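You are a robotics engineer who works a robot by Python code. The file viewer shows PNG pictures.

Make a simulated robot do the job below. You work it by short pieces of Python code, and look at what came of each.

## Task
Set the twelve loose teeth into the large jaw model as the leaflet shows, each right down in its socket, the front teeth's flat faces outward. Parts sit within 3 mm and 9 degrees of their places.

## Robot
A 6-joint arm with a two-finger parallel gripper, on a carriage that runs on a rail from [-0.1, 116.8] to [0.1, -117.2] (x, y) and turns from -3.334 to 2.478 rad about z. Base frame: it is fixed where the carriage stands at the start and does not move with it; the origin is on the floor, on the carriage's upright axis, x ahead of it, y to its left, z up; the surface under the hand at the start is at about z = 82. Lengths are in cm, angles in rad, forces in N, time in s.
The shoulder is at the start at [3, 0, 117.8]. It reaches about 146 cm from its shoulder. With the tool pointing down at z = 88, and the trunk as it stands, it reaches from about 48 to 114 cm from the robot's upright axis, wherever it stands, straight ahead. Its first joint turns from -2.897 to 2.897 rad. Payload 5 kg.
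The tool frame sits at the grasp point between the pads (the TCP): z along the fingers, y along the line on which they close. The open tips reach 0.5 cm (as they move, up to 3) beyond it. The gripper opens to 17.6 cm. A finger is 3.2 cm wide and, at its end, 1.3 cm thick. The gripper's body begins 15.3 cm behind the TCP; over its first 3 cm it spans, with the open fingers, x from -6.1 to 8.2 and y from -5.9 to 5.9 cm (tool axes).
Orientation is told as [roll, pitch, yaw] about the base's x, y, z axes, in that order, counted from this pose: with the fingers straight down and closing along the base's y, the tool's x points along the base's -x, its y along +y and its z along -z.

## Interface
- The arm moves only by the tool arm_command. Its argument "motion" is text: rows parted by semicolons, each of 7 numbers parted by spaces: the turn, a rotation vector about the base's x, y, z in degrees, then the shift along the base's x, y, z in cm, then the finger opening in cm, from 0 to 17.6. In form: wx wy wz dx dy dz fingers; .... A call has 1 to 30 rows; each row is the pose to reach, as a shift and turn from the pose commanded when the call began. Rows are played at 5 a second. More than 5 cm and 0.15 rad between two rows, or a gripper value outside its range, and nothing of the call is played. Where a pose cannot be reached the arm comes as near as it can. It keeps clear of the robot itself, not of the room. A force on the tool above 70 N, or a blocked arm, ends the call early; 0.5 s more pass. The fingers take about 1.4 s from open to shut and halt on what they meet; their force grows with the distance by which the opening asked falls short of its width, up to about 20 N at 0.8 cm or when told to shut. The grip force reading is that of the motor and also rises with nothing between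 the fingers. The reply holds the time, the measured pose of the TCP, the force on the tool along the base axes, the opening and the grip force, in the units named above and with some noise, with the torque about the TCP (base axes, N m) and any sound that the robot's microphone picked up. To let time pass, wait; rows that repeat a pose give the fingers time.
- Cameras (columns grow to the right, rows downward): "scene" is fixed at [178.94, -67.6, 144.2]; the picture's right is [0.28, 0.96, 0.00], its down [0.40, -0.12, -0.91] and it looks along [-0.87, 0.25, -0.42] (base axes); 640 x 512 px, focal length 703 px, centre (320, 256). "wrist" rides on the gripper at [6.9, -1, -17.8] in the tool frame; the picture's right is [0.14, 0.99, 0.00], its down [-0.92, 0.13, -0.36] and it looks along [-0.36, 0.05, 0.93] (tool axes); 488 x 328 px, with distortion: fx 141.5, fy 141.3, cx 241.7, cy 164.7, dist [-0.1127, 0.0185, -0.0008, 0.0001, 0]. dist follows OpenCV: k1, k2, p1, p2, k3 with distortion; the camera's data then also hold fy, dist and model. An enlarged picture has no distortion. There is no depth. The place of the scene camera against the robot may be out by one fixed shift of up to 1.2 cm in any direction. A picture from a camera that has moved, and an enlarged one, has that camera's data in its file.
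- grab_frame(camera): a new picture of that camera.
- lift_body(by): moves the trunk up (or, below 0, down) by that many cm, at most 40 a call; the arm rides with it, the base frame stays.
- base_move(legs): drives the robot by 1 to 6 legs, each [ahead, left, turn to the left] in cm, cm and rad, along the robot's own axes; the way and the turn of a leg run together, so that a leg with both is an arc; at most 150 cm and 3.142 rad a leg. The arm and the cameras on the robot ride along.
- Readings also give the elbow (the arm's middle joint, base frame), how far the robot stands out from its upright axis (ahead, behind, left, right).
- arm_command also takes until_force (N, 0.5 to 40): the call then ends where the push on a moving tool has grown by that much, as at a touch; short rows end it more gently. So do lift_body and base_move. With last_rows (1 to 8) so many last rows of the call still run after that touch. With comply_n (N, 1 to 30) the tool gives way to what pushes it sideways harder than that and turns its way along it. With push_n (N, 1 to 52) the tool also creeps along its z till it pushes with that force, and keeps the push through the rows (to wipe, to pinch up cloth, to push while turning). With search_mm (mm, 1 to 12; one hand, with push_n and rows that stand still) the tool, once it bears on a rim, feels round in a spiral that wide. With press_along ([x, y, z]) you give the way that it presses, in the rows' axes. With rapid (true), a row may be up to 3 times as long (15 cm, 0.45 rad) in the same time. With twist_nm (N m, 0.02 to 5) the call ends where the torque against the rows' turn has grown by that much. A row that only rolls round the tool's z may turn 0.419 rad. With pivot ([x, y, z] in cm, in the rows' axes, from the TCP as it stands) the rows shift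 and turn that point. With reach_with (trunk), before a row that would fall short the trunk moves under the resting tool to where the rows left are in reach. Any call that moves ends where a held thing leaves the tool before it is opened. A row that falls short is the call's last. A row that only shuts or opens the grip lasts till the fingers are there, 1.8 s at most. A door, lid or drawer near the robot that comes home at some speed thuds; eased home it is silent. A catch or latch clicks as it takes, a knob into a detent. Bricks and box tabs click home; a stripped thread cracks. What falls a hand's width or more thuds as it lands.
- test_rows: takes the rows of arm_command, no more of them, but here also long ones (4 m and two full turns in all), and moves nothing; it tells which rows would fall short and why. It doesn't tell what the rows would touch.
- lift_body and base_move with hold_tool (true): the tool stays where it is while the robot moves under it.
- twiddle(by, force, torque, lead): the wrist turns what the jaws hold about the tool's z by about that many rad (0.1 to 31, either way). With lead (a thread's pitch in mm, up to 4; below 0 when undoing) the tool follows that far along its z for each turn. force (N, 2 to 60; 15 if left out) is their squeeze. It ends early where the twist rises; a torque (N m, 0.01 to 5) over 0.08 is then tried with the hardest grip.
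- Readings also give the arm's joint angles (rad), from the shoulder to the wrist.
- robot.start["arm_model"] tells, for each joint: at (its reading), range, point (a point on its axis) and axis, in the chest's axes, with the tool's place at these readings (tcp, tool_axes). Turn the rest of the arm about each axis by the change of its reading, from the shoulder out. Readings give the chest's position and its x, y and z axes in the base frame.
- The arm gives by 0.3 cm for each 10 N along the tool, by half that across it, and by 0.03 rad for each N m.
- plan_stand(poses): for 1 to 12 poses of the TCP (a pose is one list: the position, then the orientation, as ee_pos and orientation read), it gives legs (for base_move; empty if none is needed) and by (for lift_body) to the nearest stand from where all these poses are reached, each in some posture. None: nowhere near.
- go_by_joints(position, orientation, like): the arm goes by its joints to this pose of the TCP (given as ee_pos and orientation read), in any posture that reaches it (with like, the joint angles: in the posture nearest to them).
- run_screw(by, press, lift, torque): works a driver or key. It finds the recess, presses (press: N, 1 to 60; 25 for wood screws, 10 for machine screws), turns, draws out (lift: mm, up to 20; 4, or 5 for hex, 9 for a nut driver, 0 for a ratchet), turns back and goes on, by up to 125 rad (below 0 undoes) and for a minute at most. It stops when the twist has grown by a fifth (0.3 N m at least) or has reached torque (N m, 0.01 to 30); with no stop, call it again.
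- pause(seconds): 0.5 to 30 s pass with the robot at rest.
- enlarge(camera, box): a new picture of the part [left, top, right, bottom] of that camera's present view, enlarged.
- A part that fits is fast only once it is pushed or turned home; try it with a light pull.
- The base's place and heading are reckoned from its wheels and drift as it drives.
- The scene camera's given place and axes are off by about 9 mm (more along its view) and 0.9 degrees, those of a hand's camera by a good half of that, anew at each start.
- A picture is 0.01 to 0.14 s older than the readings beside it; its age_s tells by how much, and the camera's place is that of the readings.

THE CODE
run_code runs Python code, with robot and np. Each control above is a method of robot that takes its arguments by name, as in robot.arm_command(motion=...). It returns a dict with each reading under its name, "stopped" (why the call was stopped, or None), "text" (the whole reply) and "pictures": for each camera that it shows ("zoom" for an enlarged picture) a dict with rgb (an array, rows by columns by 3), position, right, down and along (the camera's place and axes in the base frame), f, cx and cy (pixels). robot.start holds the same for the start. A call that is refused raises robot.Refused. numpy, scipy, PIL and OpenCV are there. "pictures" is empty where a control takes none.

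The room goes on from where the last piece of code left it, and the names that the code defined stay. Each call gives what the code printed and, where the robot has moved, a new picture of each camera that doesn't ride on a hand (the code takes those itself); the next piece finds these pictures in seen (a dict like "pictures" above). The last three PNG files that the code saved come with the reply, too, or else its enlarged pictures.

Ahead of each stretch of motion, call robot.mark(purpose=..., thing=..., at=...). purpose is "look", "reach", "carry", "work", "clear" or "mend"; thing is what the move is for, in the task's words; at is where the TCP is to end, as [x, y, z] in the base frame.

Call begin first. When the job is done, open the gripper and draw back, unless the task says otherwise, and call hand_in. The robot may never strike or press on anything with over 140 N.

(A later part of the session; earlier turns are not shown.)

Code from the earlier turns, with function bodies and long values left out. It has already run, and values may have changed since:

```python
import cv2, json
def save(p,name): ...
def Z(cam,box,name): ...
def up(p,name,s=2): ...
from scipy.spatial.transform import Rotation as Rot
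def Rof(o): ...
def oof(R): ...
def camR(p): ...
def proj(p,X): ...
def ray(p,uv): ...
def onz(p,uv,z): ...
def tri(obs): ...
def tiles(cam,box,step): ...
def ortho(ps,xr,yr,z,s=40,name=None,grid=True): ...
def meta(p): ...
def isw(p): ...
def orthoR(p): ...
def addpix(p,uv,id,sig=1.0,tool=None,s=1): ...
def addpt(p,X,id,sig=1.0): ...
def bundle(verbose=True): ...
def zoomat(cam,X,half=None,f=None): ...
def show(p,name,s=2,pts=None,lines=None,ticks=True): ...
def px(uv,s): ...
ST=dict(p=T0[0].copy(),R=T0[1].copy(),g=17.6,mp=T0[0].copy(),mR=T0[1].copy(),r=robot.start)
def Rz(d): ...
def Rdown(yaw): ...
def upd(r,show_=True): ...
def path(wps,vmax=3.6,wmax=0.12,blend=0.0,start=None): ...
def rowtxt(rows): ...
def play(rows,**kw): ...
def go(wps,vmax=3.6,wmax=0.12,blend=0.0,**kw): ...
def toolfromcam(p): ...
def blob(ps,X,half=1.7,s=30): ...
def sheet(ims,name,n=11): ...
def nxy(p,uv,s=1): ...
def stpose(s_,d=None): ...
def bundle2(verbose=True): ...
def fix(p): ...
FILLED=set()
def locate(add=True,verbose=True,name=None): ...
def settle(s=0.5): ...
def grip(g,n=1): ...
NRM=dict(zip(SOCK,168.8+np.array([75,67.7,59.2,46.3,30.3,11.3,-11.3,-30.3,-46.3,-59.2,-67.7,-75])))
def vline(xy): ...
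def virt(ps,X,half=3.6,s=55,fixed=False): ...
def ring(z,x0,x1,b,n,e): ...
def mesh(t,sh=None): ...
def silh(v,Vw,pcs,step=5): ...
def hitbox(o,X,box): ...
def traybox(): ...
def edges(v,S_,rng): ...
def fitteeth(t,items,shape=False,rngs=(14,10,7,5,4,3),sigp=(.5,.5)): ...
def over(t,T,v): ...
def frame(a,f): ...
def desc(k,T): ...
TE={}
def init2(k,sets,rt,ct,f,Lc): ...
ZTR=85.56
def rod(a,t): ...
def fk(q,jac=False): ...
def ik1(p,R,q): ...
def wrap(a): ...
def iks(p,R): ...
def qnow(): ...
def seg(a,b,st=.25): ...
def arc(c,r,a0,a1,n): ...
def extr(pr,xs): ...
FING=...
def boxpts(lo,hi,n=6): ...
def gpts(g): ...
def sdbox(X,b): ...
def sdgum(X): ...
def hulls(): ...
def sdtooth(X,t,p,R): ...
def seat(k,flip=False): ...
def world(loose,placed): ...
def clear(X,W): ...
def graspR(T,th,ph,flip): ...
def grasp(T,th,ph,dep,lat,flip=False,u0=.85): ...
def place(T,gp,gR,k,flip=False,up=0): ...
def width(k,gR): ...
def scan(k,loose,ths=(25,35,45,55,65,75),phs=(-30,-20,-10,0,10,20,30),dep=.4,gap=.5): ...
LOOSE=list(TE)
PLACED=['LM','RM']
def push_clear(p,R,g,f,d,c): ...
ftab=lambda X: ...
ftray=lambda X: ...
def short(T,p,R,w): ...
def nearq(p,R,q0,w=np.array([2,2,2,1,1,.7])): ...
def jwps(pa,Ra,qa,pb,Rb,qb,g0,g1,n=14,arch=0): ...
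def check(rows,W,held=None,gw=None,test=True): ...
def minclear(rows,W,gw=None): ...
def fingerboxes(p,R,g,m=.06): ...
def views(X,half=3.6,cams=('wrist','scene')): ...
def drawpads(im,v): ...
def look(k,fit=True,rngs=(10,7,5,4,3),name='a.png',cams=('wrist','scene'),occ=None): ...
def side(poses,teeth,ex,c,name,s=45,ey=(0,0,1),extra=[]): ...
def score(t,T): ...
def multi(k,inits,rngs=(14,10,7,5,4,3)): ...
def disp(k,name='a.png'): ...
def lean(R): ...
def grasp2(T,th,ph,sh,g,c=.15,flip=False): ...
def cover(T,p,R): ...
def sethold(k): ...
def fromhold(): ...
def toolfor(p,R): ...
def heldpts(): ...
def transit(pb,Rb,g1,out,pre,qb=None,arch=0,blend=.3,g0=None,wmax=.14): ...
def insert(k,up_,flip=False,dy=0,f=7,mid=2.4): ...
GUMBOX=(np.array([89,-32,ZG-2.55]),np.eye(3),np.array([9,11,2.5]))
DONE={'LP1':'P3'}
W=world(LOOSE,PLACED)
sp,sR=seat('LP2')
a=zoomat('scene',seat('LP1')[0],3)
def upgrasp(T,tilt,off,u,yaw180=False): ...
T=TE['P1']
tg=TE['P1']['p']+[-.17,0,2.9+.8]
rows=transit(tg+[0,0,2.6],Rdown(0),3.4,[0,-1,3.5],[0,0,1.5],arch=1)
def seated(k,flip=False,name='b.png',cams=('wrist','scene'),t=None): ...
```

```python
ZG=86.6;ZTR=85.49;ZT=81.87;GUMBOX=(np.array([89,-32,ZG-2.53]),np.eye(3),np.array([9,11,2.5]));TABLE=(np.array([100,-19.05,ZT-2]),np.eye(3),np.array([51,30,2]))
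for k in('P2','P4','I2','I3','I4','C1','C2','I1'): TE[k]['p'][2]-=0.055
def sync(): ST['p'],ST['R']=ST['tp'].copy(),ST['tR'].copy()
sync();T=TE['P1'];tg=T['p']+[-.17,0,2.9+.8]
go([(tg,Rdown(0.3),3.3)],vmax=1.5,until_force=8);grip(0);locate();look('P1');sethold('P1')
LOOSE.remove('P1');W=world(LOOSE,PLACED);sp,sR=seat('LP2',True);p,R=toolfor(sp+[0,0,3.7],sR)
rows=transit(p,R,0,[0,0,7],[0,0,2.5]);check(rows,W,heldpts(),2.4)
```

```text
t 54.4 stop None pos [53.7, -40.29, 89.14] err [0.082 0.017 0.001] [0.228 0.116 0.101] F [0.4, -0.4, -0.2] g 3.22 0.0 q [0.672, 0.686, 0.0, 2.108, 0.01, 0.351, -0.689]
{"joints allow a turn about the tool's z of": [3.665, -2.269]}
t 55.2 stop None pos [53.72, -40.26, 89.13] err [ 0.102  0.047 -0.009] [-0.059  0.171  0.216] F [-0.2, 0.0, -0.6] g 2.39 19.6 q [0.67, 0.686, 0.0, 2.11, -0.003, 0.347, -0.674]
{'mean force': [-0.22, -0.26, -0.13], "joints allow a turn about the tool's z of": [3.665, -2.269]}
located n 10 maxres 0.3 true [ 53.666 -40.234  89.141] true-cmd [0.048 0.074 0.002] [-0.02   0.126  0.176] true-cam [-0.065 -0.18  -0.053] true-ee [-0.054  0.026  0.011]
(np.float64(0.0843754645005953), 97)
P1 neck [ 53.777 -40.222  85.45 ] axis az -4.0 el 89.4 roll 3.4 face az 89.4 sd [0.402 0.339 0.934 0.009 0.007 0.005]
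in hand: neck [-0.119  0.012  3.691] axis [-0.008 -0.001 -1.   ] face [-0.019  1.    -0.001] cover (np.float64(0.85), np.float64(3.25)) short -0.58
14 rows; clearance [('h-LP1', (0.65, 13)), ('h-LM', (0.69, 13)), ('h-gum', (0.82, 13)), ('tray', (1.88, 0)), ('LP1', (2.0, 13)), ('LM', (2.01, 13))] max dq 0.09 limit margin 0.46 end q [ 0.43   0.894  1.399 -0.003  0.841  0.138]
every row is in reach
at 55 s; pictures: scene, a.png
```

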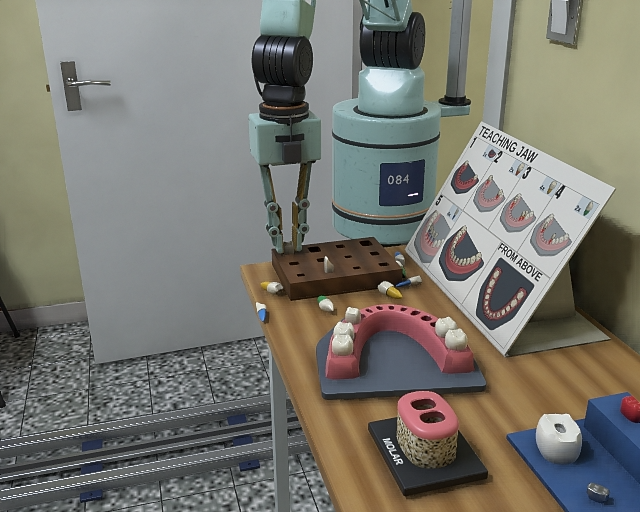

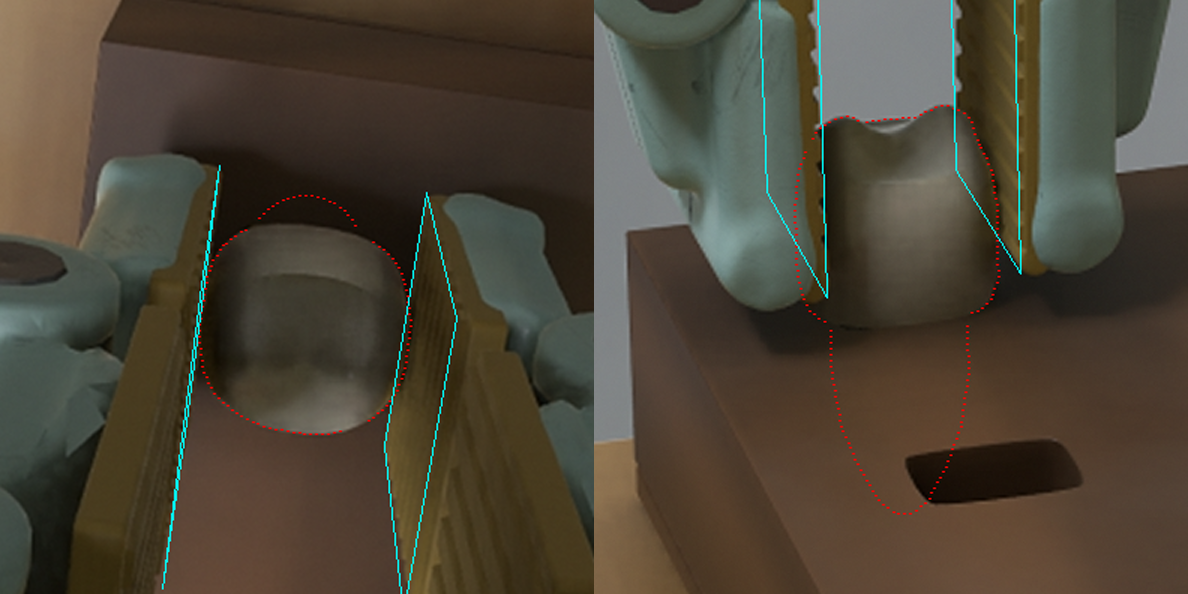

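```python
rows=transit(p,R,0,[0,0,7.5],[0,0,3.3])
robot.mark(purpose='carry',thing='premolar',at=list(toolfor(sp+[0,0,.4],sR)[0]))
play(rows);settle();locate();fromhold();look('P1');sethold('P1');print(T['p']-sp)
for up_ in(0,.3,.6,.9):
    p,R=toolfor(sp+[0,0,up_],sR);print(up_,clear(gpts(2.4)@R.T+p,W))
```

```text
t 58.7 stop None pos [86.7, -38.13, 93.97] err [ 0.136  0.224 -0.02 ] [-0.114  0.018  0.357] F [0.7, -0.2, -0.3] g 2.39 19.9 q [0.426, 0.894, 0.0, 1.398, -0.005, 0.841, 0.136]
{"joints allow a turn about the tool's z of": [2.793, -3.142]}
t 59.2 stop None pos [86.7, -38.14, 93.96] err [ 0.136  0.214 -0.03 ] [-0.053  0.115  0.357] F [0.0, -0.4, -0.4] g 2.39 19.5 q [0.426, 0.895, 0.0, 1.398, -0.005, 0.843, 0.134]
{'mean force': [-0.12, -0.09, -0.11]}
located n 9 maxres 1.5 true [ 86.66  -38.191  93.918] true-cmd [ 0.096  0.163 -0.072] [0.017 0.067 0.389] true-cam [-0.076  0.006  0.019] true-ee [-0.04  -0.051 -0.042]
(np.float64(0.46001962136477836), 166)
P1 neck [ 86.793 -38.269  90.287] axis az 123.9 el 89.2 roll -155.9 face az 57.9 sd [0.161 0.115 0.847 0.004 0.003 0.004]
in hand: neck [-0.129  0.01   3.632] axis [ 0.006  0.005 -1.   ] face [-0.002  1.     0.005] cover (np.float64(0.8), np.float64(3.25)) short -0.51
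[0.099 0.159 3.687]
0 [(-0.05, 'LP1'), (-0.03, 'LM'), (0.68, 'gum')]
0.3 [(-0.05, 'LP1'), (-0.03, 'LM'), (0.98, 'gum')]
0.6 [(-0.03, 'LM'), (-0.03, 'LP1'), (1.27, 'gum')]
0.9 [(0.01, 'LP1'), (0.08, 'LM'), (1.57, 'gum')]
at 59 s; pictures: scene, a.png
```

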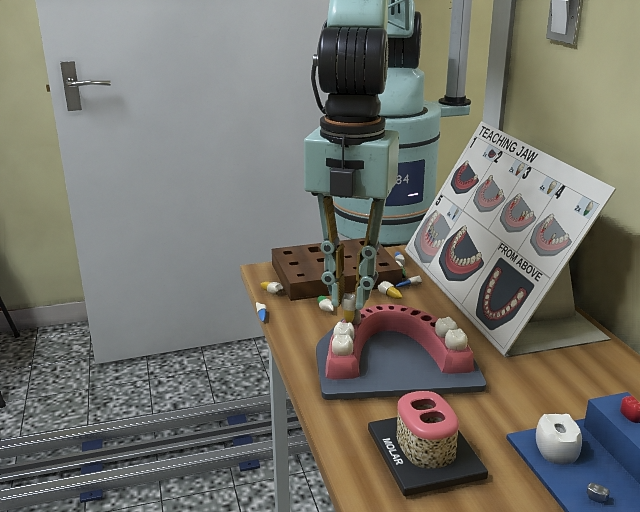

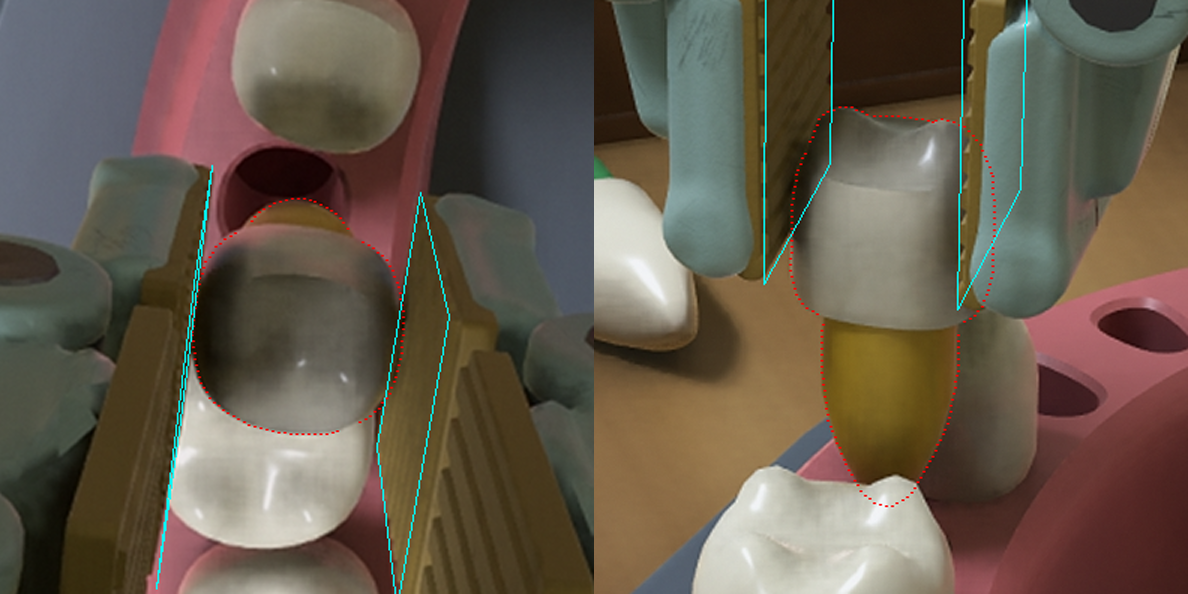

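```python
r=insert('LP2',.75,True,f=5)
if not r['stopped'] and np.linalg.norm((T['p']-sp)[:2])<.12:
    robot.mark(purpose='clear',thing='premolar',at=list(ST['p']+[0,0,2.5]));grip(3.1)
    PLACED.append('LP2');FILLED.add('LP2');DONE['LP2']='P1';locate();_=seated('LP2',True)
T=TE['P4'];W=world([l for l in LOOSE if l!='P4'],PLACED)
for th in(70,76,82,90):
    for sh in(1.2,1.6,2,2.4,2.8):
        gp,gR=grasp2(T,th,0,sh,2.9);print(th,sh,clear(gpts(2.9)@gR.T+gp,W),cover(T,gp,gR))
```

```text
t 61.1 stop None pos [86.58, -38.39, 91.18] err [-0.011  0.002  0.198] [-0.229 -0.291 -0.161] F [2.2, -0.6, 0.3] g 2.39 19.7 q [0.433, 0.923, 0.0, 1.4, 0.007, 0.817, 0.148]
{"joints allow a turn about the tool's z of": [2.793, -3.142]}
located n 8 maxres 0.8 true [ 86.522 -38.394  91.225] true-cmd [-0.069 -0.002  0.243] [-0.177 -0.333 -0.138] true-cam [-0.009 -0.026 -0.033] true-ee [-0.058 -0.004  0.045]
neck - seat [-0.048 -0.014  0.993]
t 61.9 stop None pos [86.53, -38.39, 91.06] err [-0.061  0.002  0.078] [-0.024  0.329 -0.102] F [0.5, -0.2, 0.8] g 3.12 0.0 q [0.431, 0.93, 0.0, 1.388, 0.005, 0.834, 0.15]
{'mean force': [0.68, 0.06, 0.6], "joints allow a turn about the tool's z of": [2.793, -3.142]}
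located n 9 maxres 1.5 true [ 86.539 -38.388  91.079] true-cmd [-0.052  0.004  0.097] [ 0.013  0.201 -0.103] true-cam [ 0.013 -0.047 -0.123] true-ee [0.009 0.002 0.019]
LP2 offset [ 0.046  0.027 -0.003] turn [-0.283 -0.267 -0.056] sd [0.482 0.325 0.864 0.01  0.008 0.005] (np.float64(0.037904129889075065), 101)
70 1.2 [(-0.67, 'tray'), (-0.01, 'I3'), (0.15, 'table')] (np.float64(-0.7), np.float64(2.3))
70 1.6 [(-0.36, 'tray'), (-0.08, 'I3'), (0.15, 'table')] (np.float64(-0.95), np.float64(1.9))
70 2 [(-0.16, 'tray'), (-0.09, 'I3'), (0.15, 'table')] (np.float64(-1.0), np.float64(1.45))
70 2.4 [(-0.13, 'tray'), (-0.08, 'I3'), (0.15, 'table')] (np.float64(-1.0), np.float64(1.05))
70 2.8 [(-0.06, 'I3'), (0.01, 'tray'), (0.15, 'table')] (np.float64(-1.0), np.float64(0.65))
76 1.2 [(-1.19, 'tray'), (-0.05, 'I3'), (0.15, 'table')] (np.float64(-0.1), np.float64(3.15))
76 1.6 [(-0.86, 'tray'), (-0.11, 'I3'), (0.15, 'table')] (np.float64(-0.5), np.float64(2.75))
76 2 [(-0.53, 'tray'), (-0.05, 'I3'), (0.15, 'table')] (np.float64(-0.95), np.float64(2.3))
76 2.4 [(-0.22, 'tray'), (-0.11, 'I3'), (0.15, 'table')] (np.float64(-1.0), np.float64(1.9))
76 2.8 [(-0.1, 'I3'), (-0.08, 'tray'), (0.15, 'table')] (np.float64(-1.0), np.float64(1.5))
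82 1.2 [(-1.78, 'tray'), (0.15, 'table'), (0.77, 'I3')] (np.float64(1.9), np.float64(3.25))
82 1.6 [(-1.78, 'tray'), (0.15, 'table'), (0.4, 'I3')] (np.float64(1.5), np.float64(3.25))
82 2 [(-1.78, 'tray'), (0.02, 'I3'), (0.15, 'table')] (np.float64(1.1), np.float64(3.25))
82 2.4 [(-1.73, 'tray'), (-0.08, 'I3'), (0.15, 'table')] (np.float64(0.7), np.float64(3.25))
82 2.8 [(-1.37, 'tray'), (-0.09, 'I3'), (0.15, 'table')] (np.float64(0.3), np.float64(3.25))
90 1.2 [(-1.8, 'tray'), (0.15, 'table'), (1.87, 'I1')] None
90 1.6 [(-1.8, 'tray'), (0.15, 'table'), (2.0, 'I1')] None
90 2 [(-1.8, 'tray'), (0.15, 'table'), (2.0, 'C2')] None
90 2.4 [(-1.8, 'tray'), (0.15, 'table'), (2.0, 'C2')] None
90 2.8 [(-1.8, 'tray'), (0.15, 'table'), (2.0, 'C2')] (np.float64(3.25), np.float64(3.25))
at 62 s; pictures: scene, b.png
```

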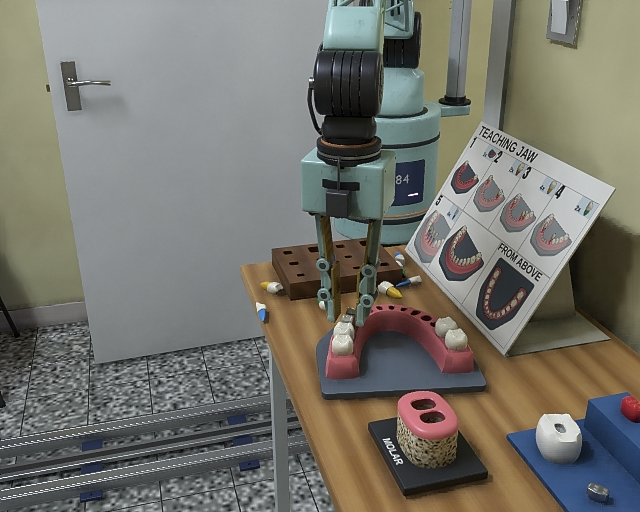

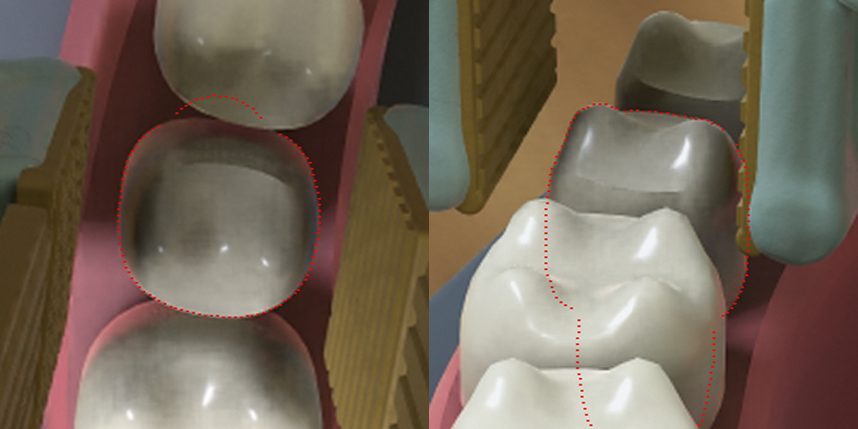

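```python
NF=2*len(FING)
def short(T,p,R,w):
    G=gpts(w)[:NF];G=G[G[:,2]>-3];return .12-((G@R.T+p-T['p'])@T['R'][:,2]).min()
for th in(76,82):
    for sh in(2.2,2.5,2.8,3.1):
        for c in(.15,.45):
            gp,gR=grasp2(T,th,0,sh,2.8,c);print(th,sh,c,clear(gpts(2.8)@gR.T+gp,W),cover(T,gp,gR))
U=dict(p=T['p']+[2.3,-2,0],R=T['R'])
for th,sh in((45,.6),(52,.5),(58,.3),(64,.1)):
    gp,gR=grasp2(U,th,0,sh,2.9);print(th,'pick',clear(gpts(2.9)@gR.T+gp,W),cover(U,gp,gR),iks(gp,gR))
    for k,fl,ex in(('RP2',0,[]),('RP2',1,[]),('RP1',1,['RP2'])):
        p,R=place(U,gp,gR,k,fl,sh);print('   ',k,fl,'lean',lean(R),clear(gpts(2.4)@R.T+p,world([l for l in LOOSE if l!='P4'],PLACED+ex)),iks(p,R))
```

```text
76 2.2 0.15 [(-0.07, 'I3'), (-0.05, 'tray'), (0.15, 'table')] (np.float64(-1.0), np.float64(1.25))
76 2.2 0.45 [(0.02, 'I3'), (0.22, 'tray'), (0.45, 'table')] (np.float64(-1.0), np.float64(1.2))
76 2.5 0.15 [(-0.04, 'I3'), (0.07, 'tray'), (0.15, 'table')] (np.float64(-1.0), np.float64(0.95))
76 2.5 0.45 [(0.03, 'I3'), (0.27, 'tray'), (0.45, 'table')] (np.float64(-1.0), np.float64(0.85))
76 2.8 0.15 [(-0.06, 'I3'), (0.15, 'table'), (0.2, 'tray')] (np.float64(-1.0), np.float64(0.65))
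76 2.8 0.45 [(0.04, 'I3'), (0.44, 'tray'), (0.45, 'table')] (np.float64(-1.0), np.float64(0.55))
76 3.1 0.15 [(0.15, 'table'), (0.18, 'I3'), (0.44, 'tray')] (np.float64(-1.0), np.float64(0.35))
76 3.1 0.45 [(0.27, 'I3'), (0.45, 'table'), (0.62, 'tray')] (np.float64(-1.0), np.float64(0.25))
82 2.2 0.15 [(-0.03, 'I3'), (0.07, 'tray'), (0.15, 'table')] (np.float64(-1.0), np.float64(1.2))
82 2.2 0.45 [(0.04, 'I3'), (0.3, 'tray'), (0.45, 'table')] (np.float64(-1.0), np.float64(1.2))
82 2.5 0.15 [(-0.05, 'I3'), (0.15, 'table'), (0.22, 'tray')] (np.float64(-1.0), np.float64(0.9))
82 2.5 0.45 [(0.04, 'I3'), (0.45, 'table'), (0.47, 'tray')] (np.float64(-1.0), np.float64(0.85))
82 2.8 0.15 [(-0.07, 'I3'), (0.15, 'table'), (0.47, 'tray')] (np.float64(-1.0), np.float64(0.6))
82 2.8 0.45 [(0.02, 'I3'), (0.45, 'table'), (0.64, 'tray')] (np.float64(-1.0), np.float64(0.55))
82 3.1 0.15 [(0.15, 'table'), (0.18, 'I3'), (0.7, 'tray')] (np.float64(-1.0), np.float64(0.3))
82 3.1 0.45 [(0.24, 'I3'), (0.45, 'table'), (0.87, 'tray')] (np.float64(-1.0), np.float64(0.25))
45 pick [(-0.51, 'tray'), (0.15, 'table'), (2.0, 'I3')] (np.float64(0.9), np.float64(2.8)) [array([ 0.651,  0.839,  2.18 ,  1.862,  0.611, -2.948]), array([ 0.651,  0.839,  2.18 , -1.28 , -0.611,  0.194])]
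    RP2 0 lean 13 [(-0.55, 'RM'), (0.14, 'gum'), (1.27, 'FM')] []
    RP2 1 lean 193 [(0.16, 'gum'), (0.84, 'RM'), (2.6, 'FM')] [array([0.463, 0.845, 2.024, 2.208, 0.596, 0.312]), array([ 0.463,  0.845,  2.024, -0.934, -0.596, -2.83 ])]
    RP1 1 lean 202 [(0.16, 'gum'), (0.79, 'RP2'), (2.0, 'RM')] [array([0.525, 0.851, 2.   , 1.943, 0.638, 0.388]), array([ 0.525,  0.851,  2.   , -1.199, -0.638, -2.754])]
52 pick [(-0.33, 'tray'), (0.15, 'table'), (2.0, 'I3')] (np.float64(0.95), np.float64(3.0)) [array([ 0.602,  0.807,  2.15 ,  1.747,  0.471, -2.778]), array([ 0.602,  0.807,  2.15 , -1.395, -0.471,  0.364])]
    RP2 0 lean 13 [(-0.54, 'RM'), (0.14, 'gum'), (0.99, 'FM')] []
    RP2 1 lean 193 [(0.16, 'gum'), (0.93, 'RM'), (2.67, 'FM')] [array([0.489, 0.882, 2.065, 2.301, 0.769, 0.183]), array([ 0.489,  0.882,  2.065, -0.841, -0.769, -2.958])]
    RP1 1 lean 202 [(0.16, 'gum'), (0.89, 'RP2'), (2.01, 'RM')] [array([0.557, 0.889, 2.032, 2.042, 0.791, 0.25 ]), array([ 0.557,  0.889,  2.032, -1.1  , -0.791, -2.892])]
58 pick [(-0.25, 'tray'), (0.15, 'table'), (2.01, 'I3')] (np.float64(0.9), np.float64(3.25)) [array([ 0.56 ,  0.789,  2.117,  1.557,  0.365, -2.546]), array([ 0.56 ,  0.789,  2.117, -1.585, -0.365,  0.595])]
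    RP2 0 lean 13 [(-0.55, 'RM'), (0.15, 'gum'), (0.7, 'FM')] []
    RP2 1 lean 193 [(0.15, 'gum'), (0.99, 'RM'), (2.71, 'FM')] [array([0.509, 0.924, 2.09 , 2.342, 0.92 , 0.108])]
    RP1 1 lean 202 [(0.15, 'gum'), (0.9, 'RP2'), (2.01, 'RM')] [array([0.581, 0.931, 2.049, 2.09 , 0.925, 0.166])]
64 pick [(-0.22, 'tray'), (0.15, 'table'), (2.01, 'I3')] (np.float64(0.7), np.float64(3.25)) [array([ 0.519,  0.78 ,  2.079,  1.22 ,  0.287, -2.173]), array([ 0.519,  0.78 ,  2.079, -1.921, -0.287,  0.968])]
    RP2 0 lean 13 [(-0.58, 'RM'), (-0.08, 'other'), (0.15, 'gum')] []
    RP2 1 lean 193 [(0.15, 'gum'), (0.89, 'RM'), (2.74, 'FM')] [array([0.527, 0.972, 2.103, 2.362, 1.069, 0.052])]
    RP1 1 lean 202 [(0.15, 'gum'), (0.88, 'RP2'), (2.01, 'RM')] [array([0.601, 0.978, 2.057, 2.116, 1.06 , 0.101])]
at 62 s; pictures: none, as the robot has not moved
```

```python
def pinch(T,th,sh,g,c,side=0):
    p,R=grasp2(T,th,0,sh,g,c);return p+R[:,1]*side,R
gp,gR=pinch(T,82.5,2.65,2.85,.5,-.08);print(clear(gpts(2.85)@gR.T+gp,W),cover(T,gp,gR))
sync();ST['p'][2]-=.05
rows=transit(gp+[0,0,2.6],gR,2.85,[0,0,3.2],[0,0,5.5],arch=1);check(rows,world(LOOSE,PLACED))
assert minclear(rows,world(LOOSE,PLACED))[0]>.2
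robot.mark(purpose='reach',thing='premolar with its crown at the tray',at=list(gp))
play(rows);settle();locate();look('P4');_=seated('LP1');_=seated('LP2',True,'c.png')
```

```text
[(0.05, 'I3'), (0.5, 'table'), (0.63, 'tray')] (np.float64(-1.0), np.float64(0.7))
12 rows; clearance [('LP1', (0.7, 0)), ('LP2', (0.73, 0)), ('LM', (0.84, 0)), ('tray', (1.01, 11)), ('P4', (1.32, 11)), ('I3', (2.01, 10))] max dq 0.13 limit margin 0.62 end q [ 0.349  0.758  1.943  0.001  0.44  -0.822]
every row is in reach
t 64.7 stop None pos [70.57, -24.59, 87.97] err [-0.122 -0.019  0.019] [ 0.162  0.06  -0.507] F [0.2, -0.1, 0.2] g 2.86 0.1 q [0.349, 0.757, 0.0, 1.944, 0.003, 0.44, -0.817]
{"joints allow a turn about the tool's z of": [3.84, -2.094]}
t 65.2 stop None pos [70.6, -24.61, 88.04] err [-0.092 -0.039  0.089] [ 0.112 -0.094 -0.507] F [-0.4, 0.2, -0.4] g 2.86 0.0 q [0.349, 0.756, 0.0, 1.946, 0.005, 0.438, -0.819]
{'mean force': [-0.18, 0.04, 0.07]}
located n 10 maxres 0.6 true [ 70.59  -24.606  88.005] true-cmd [-0.102 -0.035  0.054] [ 0.092 -0.13  -0.506] true-cam [-0.033 -0.016  0.028] true-ee [-0.01   0.004 -0.035]
(np.float64(0.46834446421961196), 225)
P4 neck [ 69.921 -24.899  82.842] axis az -153.1 el 7.2 roll 178.3 face az 116.7 sd [0.171 0.083 1.155 0.004 0.002 0.005]
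LP1 offset [-0.013  0.016 -0.007] turn [-0.331 -0.423  2.596] sd [0.497 0.313 0.972 0.009 0.006 0.004] (np.float64(0.016646138216996578), 123)
LP2 offset [ 0.042  0.032 -0.007] turn [-0.075 -0.413 -0.807] sd [0.539 0.306 0.962 0.01  0.007 0.004] (np.float64(0.04154474549611426), 104)
at 65 s; pictures: scene, a.png, b.png, c.png
```

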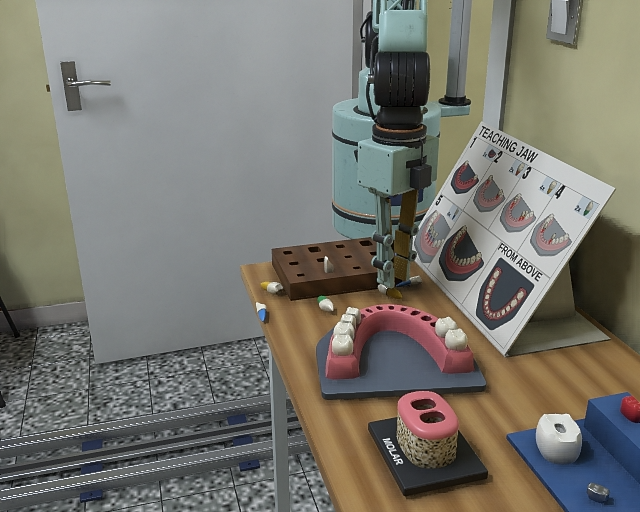

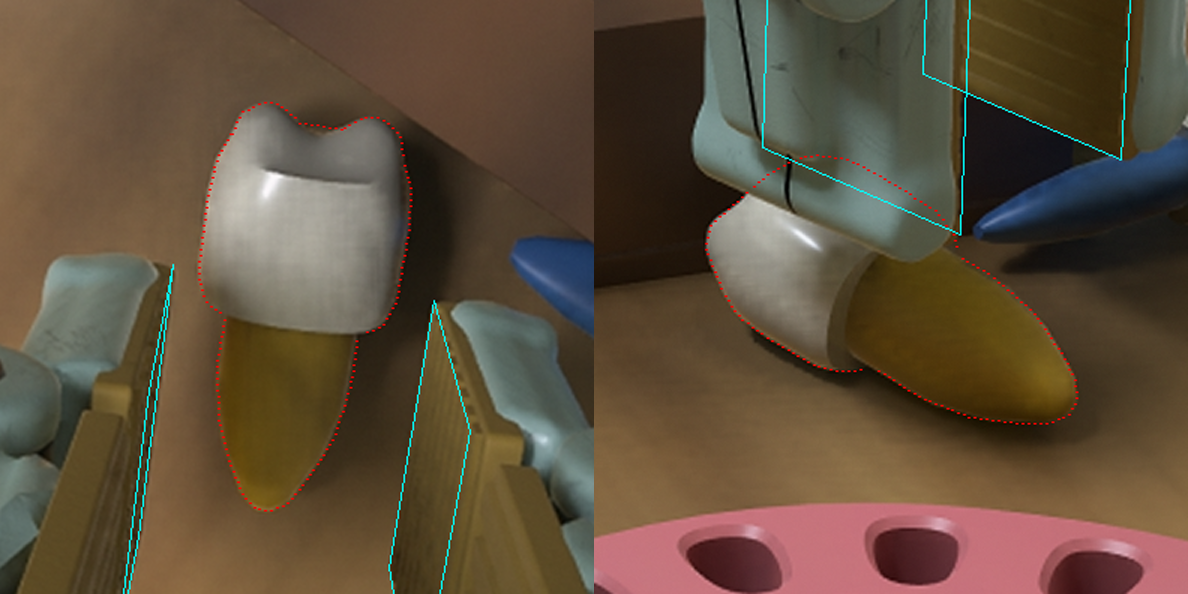

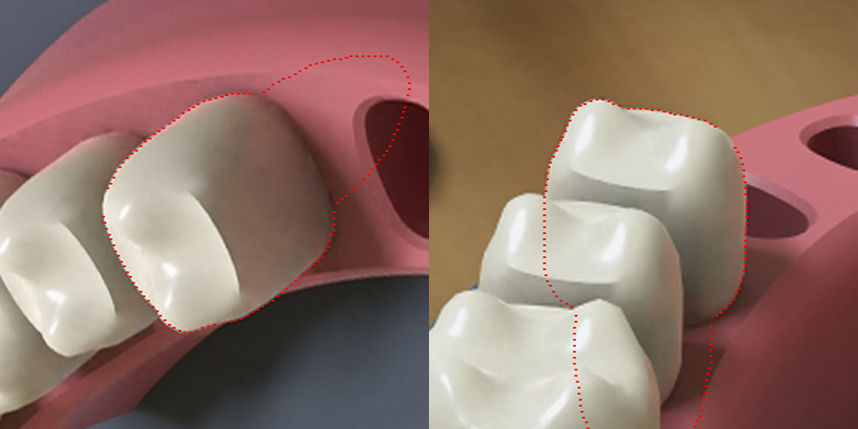

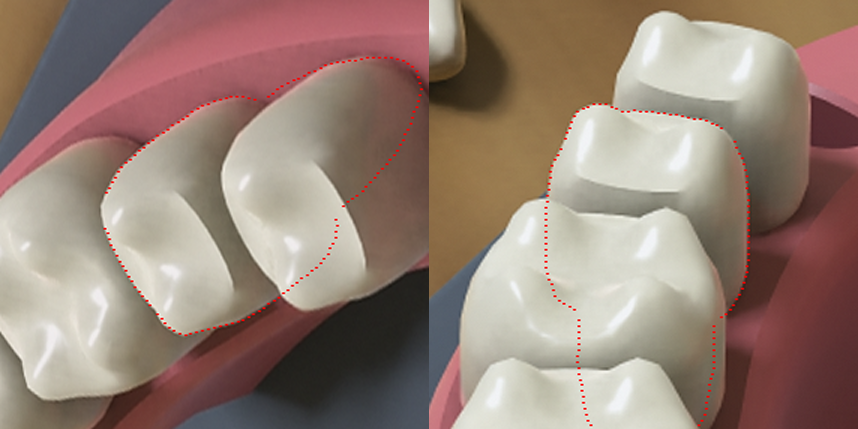

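```python
T=TE['P4'];gp,gR=pinch(T,82.8,2.7,2.85,.55,-.1);print(clear(gpts(2.85)@gR.T+gp,W),cover(T,gp,gR))
sync();r=go([(gp+[0,0,1.7],gR,2.85),(gp,gR,2.85)],vmax=1.2,until_force=6)
assert not r['stopped']
grip(0);locate();look('P4',name='b.png');sethold('P4')
d=np.r_[np.array([73.2,-27.0])-T['p'][:2],0];p0=ST['p'].copy()
robot.mark(purpose='carry',thing='premolar, clear of the tray',at=list(p0+d))
go([(p0+d*.2+[0,0,.3],None,0),(p0+d*.8+[0,0,.3],None,0),(p0+d+[0,0,.03],None,0)],vmax=1.2,blend=.3)
grip(3.1);locate();fromhold();look('P4')
for th,sh in((55,.6),(58,.55),(62,.4)):
    gp,gR=grasp2(T,th,0,sh,3.1);print(th,'pick',clear(gpts(3.1)@gR.T+gp,W),cover(T,gp,gR),iks(gp,gR))
```

```text
[(0.13, 'I3'), (0.55, 'table'), (0.74, 'tray')] (np.float64(-1.0), np.float64(0.65))
t 66.9 stop None pos [71.01, -24.65, 85.21] err [ 0.214 -0.082 -0.191] [ 0.049 -0.223  0.197] F [-0.1, -0.8, 0.7] g 2.83 0.0 q [0.349, 0.794, 0.0, 1.941, 0.005, 0.405, -0.827]
{"joints allow a turn about the tool's z of": [3.84, -2.094]}
t 67.4 stop None pos [71.01, -24.65, 85.21] err [ 0.214 -0.082 -0.191] [0.25  0.266 0.253] F [1.1, 0.1, -0.5] g 2.39 19.8 q [0.349, 0.796, 0.0, 1.934, 0.003, 0.419, -0.826]
{'mean force': [-0.33, -0.17, 0.42], "joints allow a turn about the tool's z of": [3.84, -2.094]}
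located n 8 maxres 0.7 true [ 70.889 -24.645  85.371] true-cmd [ 0.094 -0.077 -0.029] [0.268 0.284 0.188] true-cam [0.068 0.012 0.062] true-ee [-0.121  0.005  0.161]
(np.float64(0.3120914317497005), 156)
P4 neck [ 70.045 -25.05   82.885] axis az -152.7 el 7.5 roll 176.8 face az 116.9 sd [0.297 0.091 1.381 0.004 0.003 0.012]
in hand: neck [0.929 0.008 2.489] axis [ 0.992 -0.003 -0.128] face [-0.003  0.999 -0.049] cover (np.float64(-1.0), np.float64(0.65)) short 2.72
t 69.1 stop None pos [74.02, -26.59, 85.37] err [ 0.069 -0.072 -0.061] [0.124 0.009 0.311] F [-0.8, 0.5, -0.1] g 2.39 19.6 q [0.358, 0.822, 0.0, 1.85, 0.003, 0.469, -0.834]
{"joints allow a turn about the tool's z of": [3.84, -2.094]}
t 69.8 stop None pos [74.03, -26.59, 85.35] err [ 0.079 -0.072 -0.081] [0.124 0.009 0.311] F [0.0, -0.3, -0.7] g 3.12 0.1 q [0.358, 0.822, 0.0, 1.85, 0.003, 0.469, -0.834]
{'mean force': [-0.18, -0.35, -0.17], "joints allow a turn about the tool's z of": [3.84, -2.094]}
located n 6 maxres 0.4 true [ 74.06  -26.547  85.414] true-cmd [ 0.109 -0.029 -0.017] [ 0.167 -0.001  0.199] true-cam [ 0.113 -0.009 -0.041] true-ee [0.03  0.043 0.064]
(np.float64(0.4267718883507372), 156)
P4 neck [ 73.226 -26.967  82.852] axis az -152.7 el 7.1 roll -179.8 face az 117.4 sd [0.291 0.088 1.418 0.005 0.004 0.013]
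55 pick [(0.15, 'table'), (0.38, 'tray'), (2.21, 'I3')] (np.float64(0.8), np.float64(2.9)) [array([ 0.574,  0.804,  2.112,  1.641,  0.419, -2.644]), array([ 0.574,  0.804,  2.112, -1.5  , -0.419,  0.498])]
58 pick [(0.15, 'table'), (0.46, 'tray'), (2.22, 'I3')] (np.float64(0.75), np.float64(2.95)) [array([ 0.553,  0.796,  2.094,  1.528,  0.37 , -2.511]), array([ 0.553,  0.796,  2.094, -1.613, -0.37 ,  0.63 ])]
62 pick [(0.15, 'table'), (0.53, 'tray'), (2.23, 'I3')] (np.float64(0.65), np.float64(3.15)) [array([ 0.526,  0.789,  2.07 ,  1.321,  0.316, -2.281]), array([ 0.526,  0.789,  2.07 , -1.82 , -0.316,  0.861])]
at 70 s; pictures: scene, b.png, a.png
```

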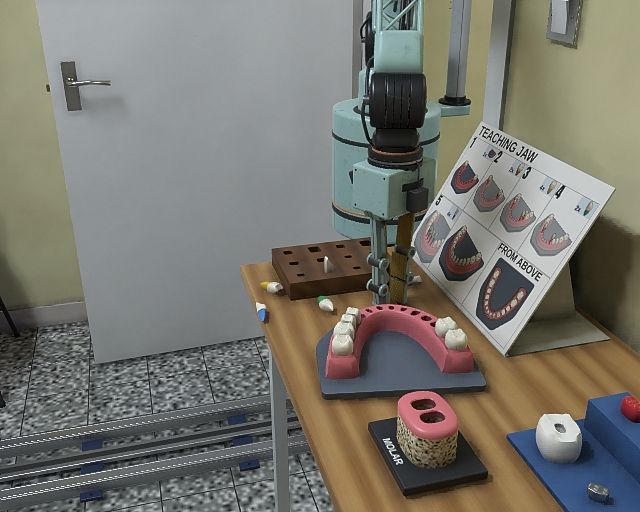

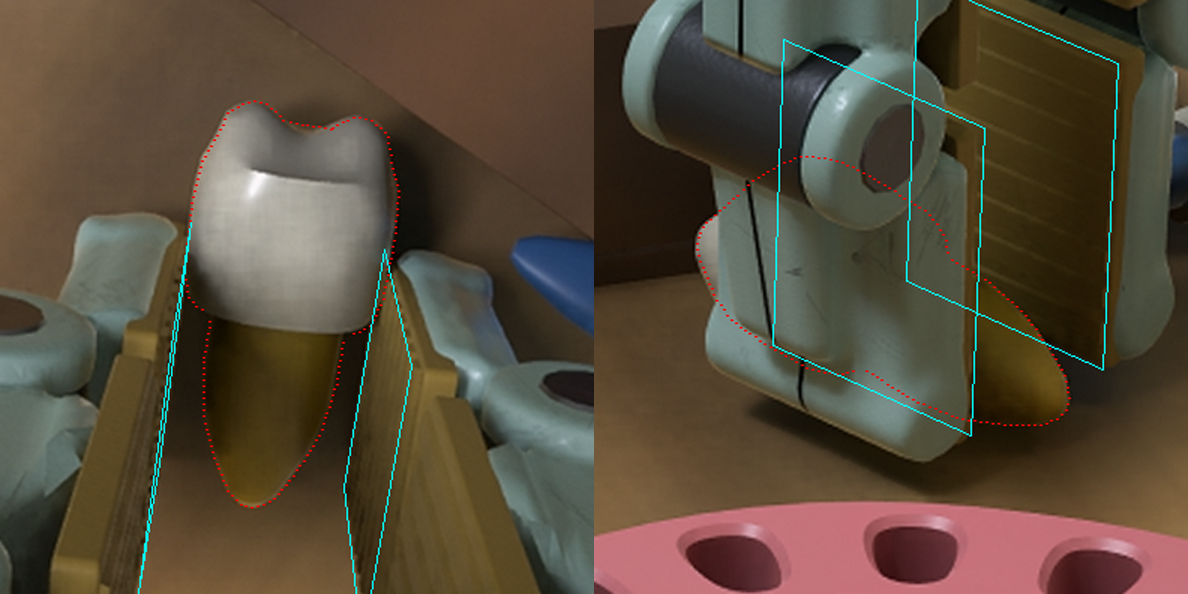

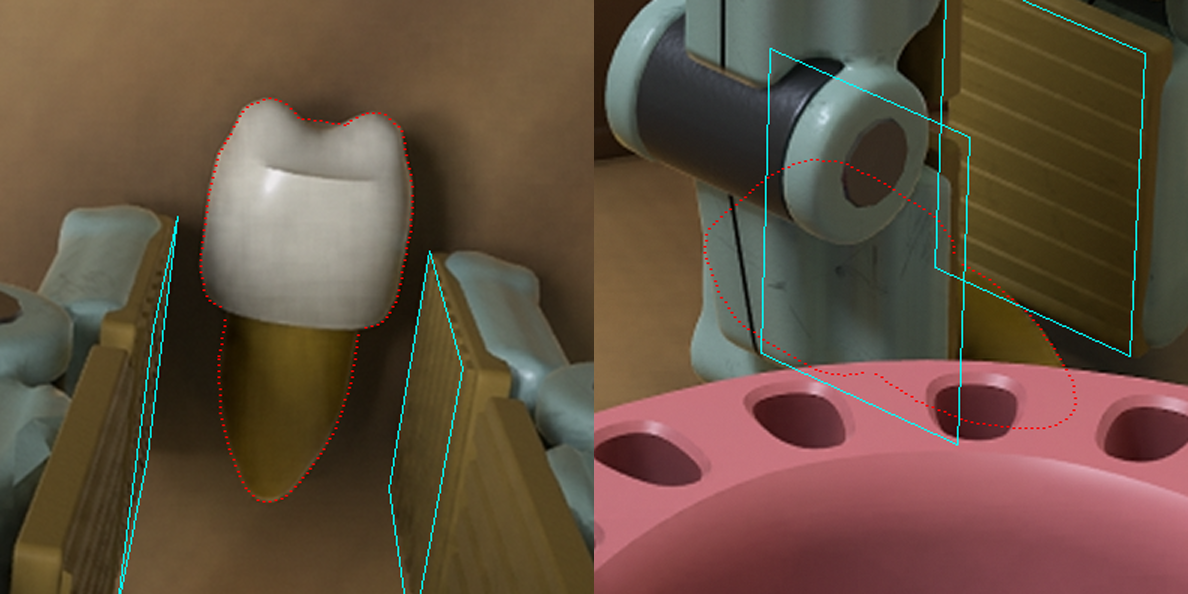

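```python
gp,gR=grasp2(T,61,0,.65,3.1,.2);mp_,mR_=grasp2(T,69,0,1.3,3.1,.45);sync()
robot.mark(purpose='reach',thing='premolar crown',at=list(gp))
r=go([(mp_,mR_,3.1),(gp,gR,3.1)],vmax=.6,wmax=.06,blend=.4,until_force=7);locate()
assert not r['stopped']
grip(0);locate();look('P4');sethold('P4')
LOOSE.remove('P4');W=world(LOOSE,PLACED);sp,sR=seat('RP2',True);p,R=toolfor(sp+[0,0,3.7],sR);print(iks(p,R))
rows=transit(p,R,0,[.5,0,6.5],[0,0,1.5],arch=2);check(rows,W,heldpts(),2.4)
```

```text
t 72.1 stop None pos [71.32, -27.86, 85.47] err [-0.105  0.038  0.031] [-0.118  0.343  0.239] F [-0.9, 0.5, 0.5] g 3.12 0.1 q [0.527, 0.789, 0.0, 2.072, 1.349, 0.325, -2.313]
{"joints allow a turn about the tool's z of": [5.236, -0.698]}
located n 6 maxres 1.2 true [ 71.365 -27.869  85.434] true-cmd [-0.06   0.03  -0.005] [-0.223  0.289  0.29 ] true-cam [ 0.061 -0.052 -0.042] true-ee [ 0.045 -0.009 -0.036]
t 72.9 stop None pos [71.32, -27.87, 85.47] err [-0.105  0.028  0.031] [-0.118  0.343  0.239] F [0.4, 0.1, 0.3] g 2.42 19.4 q [0.527, 0.789, 0.0, 2.072, 1.347, 0.325, -2.313]
{'mean force': [0.29, 0.03, -0.13], "joints allow a turn about the tool's z of": [5.236, -0.698]}
located n 6 maxres 1.3 true [ 71.359 -27.883  85.432] true-cmd [-0.066  0.015 -0.007] [-0.196  0.303  0.281] true-cam [ 0.065 -0.059 -0.034] true-ee [ 0.039 -0.013 -0.038]
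(np.float64(0.416027211149039), 130)
P4 neck [ 73.177 -26.919  82.855] axis az -152.4 el 7.1 roll 178.6 face az 117.4 sd [0.17  0.148 1.278 0.006 0.005 0.006]
in hand: neck [-0.967  0.014  3.153] axis [ 0.878  0.    -0.479] face [-0.012  1.    -0.022] cover (np.float64(0.6), np.float64(2.9)) short 0.61
[array([0.517, 0.899, 2.117, 2.353, 0.98 , 0.101])]
29 rows; clearance [('h-RM', (0.7, 28)), ('h-gum', (0.82, 28)), ('table', (1.3, 0)), ('tray', (1.56, 0)), ('RM', (2.01, 28)), ('h-FM', (2.74, 28))] max dq 0.15 limit margin 0.45 end q [0.517 0.899 2.117 2.353 0.98  0.101]
would fall short: row 27, 28, 29 (row 27: joint 6 at its end (1 is at the shoulder); short by 0.2 cm and 2.234 rad; another posture of the arm reaches the last pose; with reach_with the robot looks for a place from which the rows are in reach)
at 73 s; pictures: scene, a.png
```

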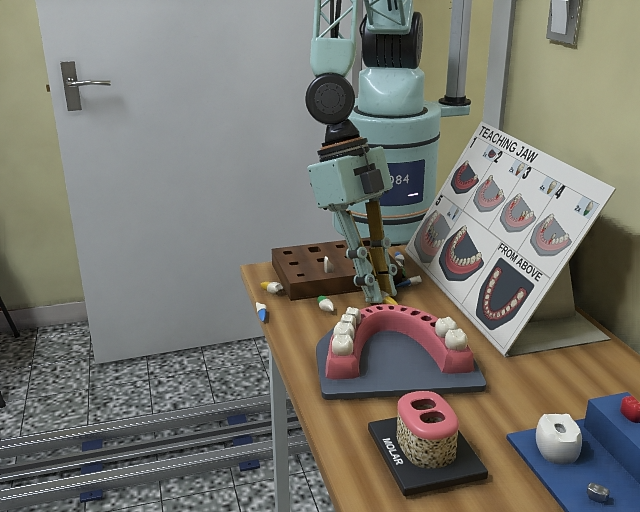

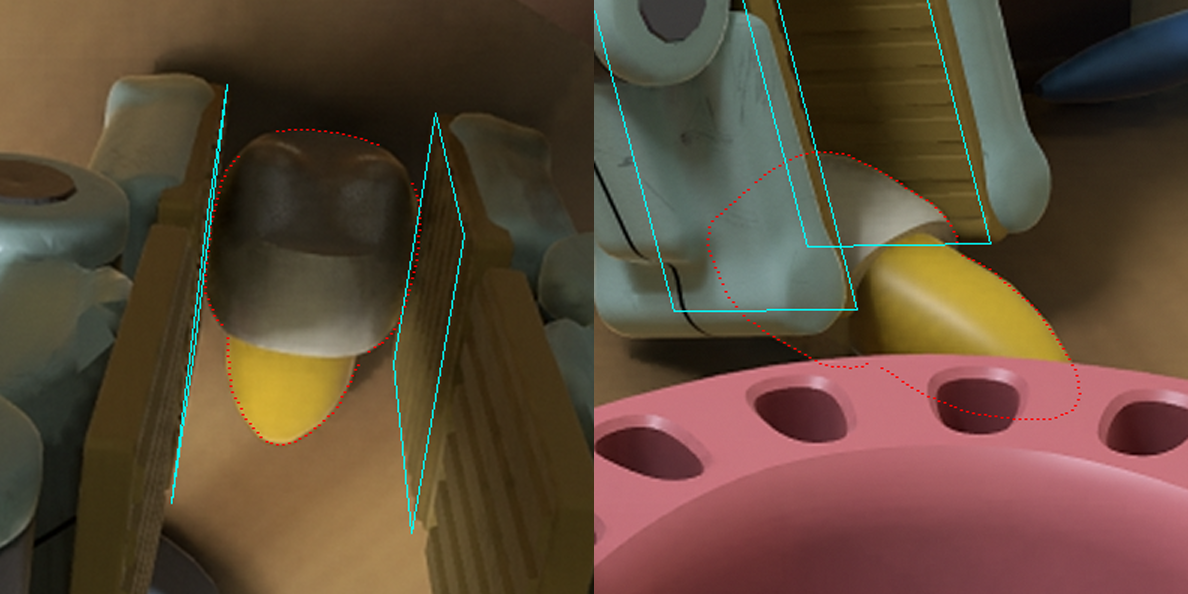

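```python
def rowtxt(rows):
    out=[];prev=np.zeros(3)
    for p,R,g in rows:
        w=Rot.from_matrix(R@ST['R'].T).as_rotvec();n=np.linalg.norm(w)
        if n>1e-6:
            w2=w*(1-2*np.pi/n)
            if np.linalg.norm(w2-prev)<np.linalg.norm(w-prev): w=w2
        prev=w;out.append(' '.join('%.3f'%v for v in np.r_[np.degrees(w),p-ST['p'],g]))
    return '; '.join(out)
t=robot.test_rows(motion=rowtxt(rows))['text'];print(t)
if t.startswith('every'):
    robot.mark(purpose='carry',thing='premolar',at=list(toolfor(sp+[0,0,.6],sR)[0]))
    play(rows);settle();locate();fromhold();look('P4');sethold('P4');print(T['p']-sp)
    for up_ in(.4,.6,.8):
        p,R=toolfor(sp+[0,0,up_],sR);print(up_,clear(gpts(2.4)@R.T+p,W))
```

```text
every row is in reach
t 79.2 stop None pos [87.0, -25.13, 92.77] err [-0.128  0.147  0.11 ] [-0.084  0.037  0.127] F [-0.4, 0.3, -0.6] g 2.42 19.5 q [0.517, 0.897, 0.0, 2.121, 2.354, 0.983, 0.098]
{"joints allow a turn about the tool's z of": [2.793, -2.967]}
t 79.7 stop None pos [87.02, -25.13, 92.75] err [-0.108  0.147  0.09 ] [-0.137  0.025  0.026] F [0.9, -0.5, -0.5] g 2.42 19.4 q [0.517, 0.897, 0.0, 2.121, 2.354, 0.981, 0.098]
{'mean force': [0.04, -0.34, -0.42]}
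located n 3 maxres 0.9 true [ 86.915 -25.252  92.699] true-cmd [-0.212  0.025  0.039] [-0.154  0.03   0.021] true-cam [-0.062  0.079 -0.036] true-ee [-0.105 -0.122 -0.051]
(np.float64(0.47290294408172634), 178)
P4 neck [ 89.201 -24.761  90.285] axis az 51.2 el 89.7 roll 142.0 face az -76.8 sd [0.161 0.124 1.008 0.004 0.003 0.004]
in hand: neck [-0.996  0.011  3.21 ] axis [ 0.879 -0.    -0.477] face [0.005 1.    0.009] cover (np.float64(0.7), np.float64(2.95)) short 0.56
[-0.179  0.03   3.685]
0.4 [(-0.01, 'gum'), (1.02, 'RM'), (2.84, 'FM')]
0.6 [(0.19, 'gum'), (1.12, 'RM'), (2.93, 'FM')]
0.8 [(0.39, 'gum'), (1.2, 'RM'), (3.03, 'FM')]
at 80 s; pictures: scene, a.png
```

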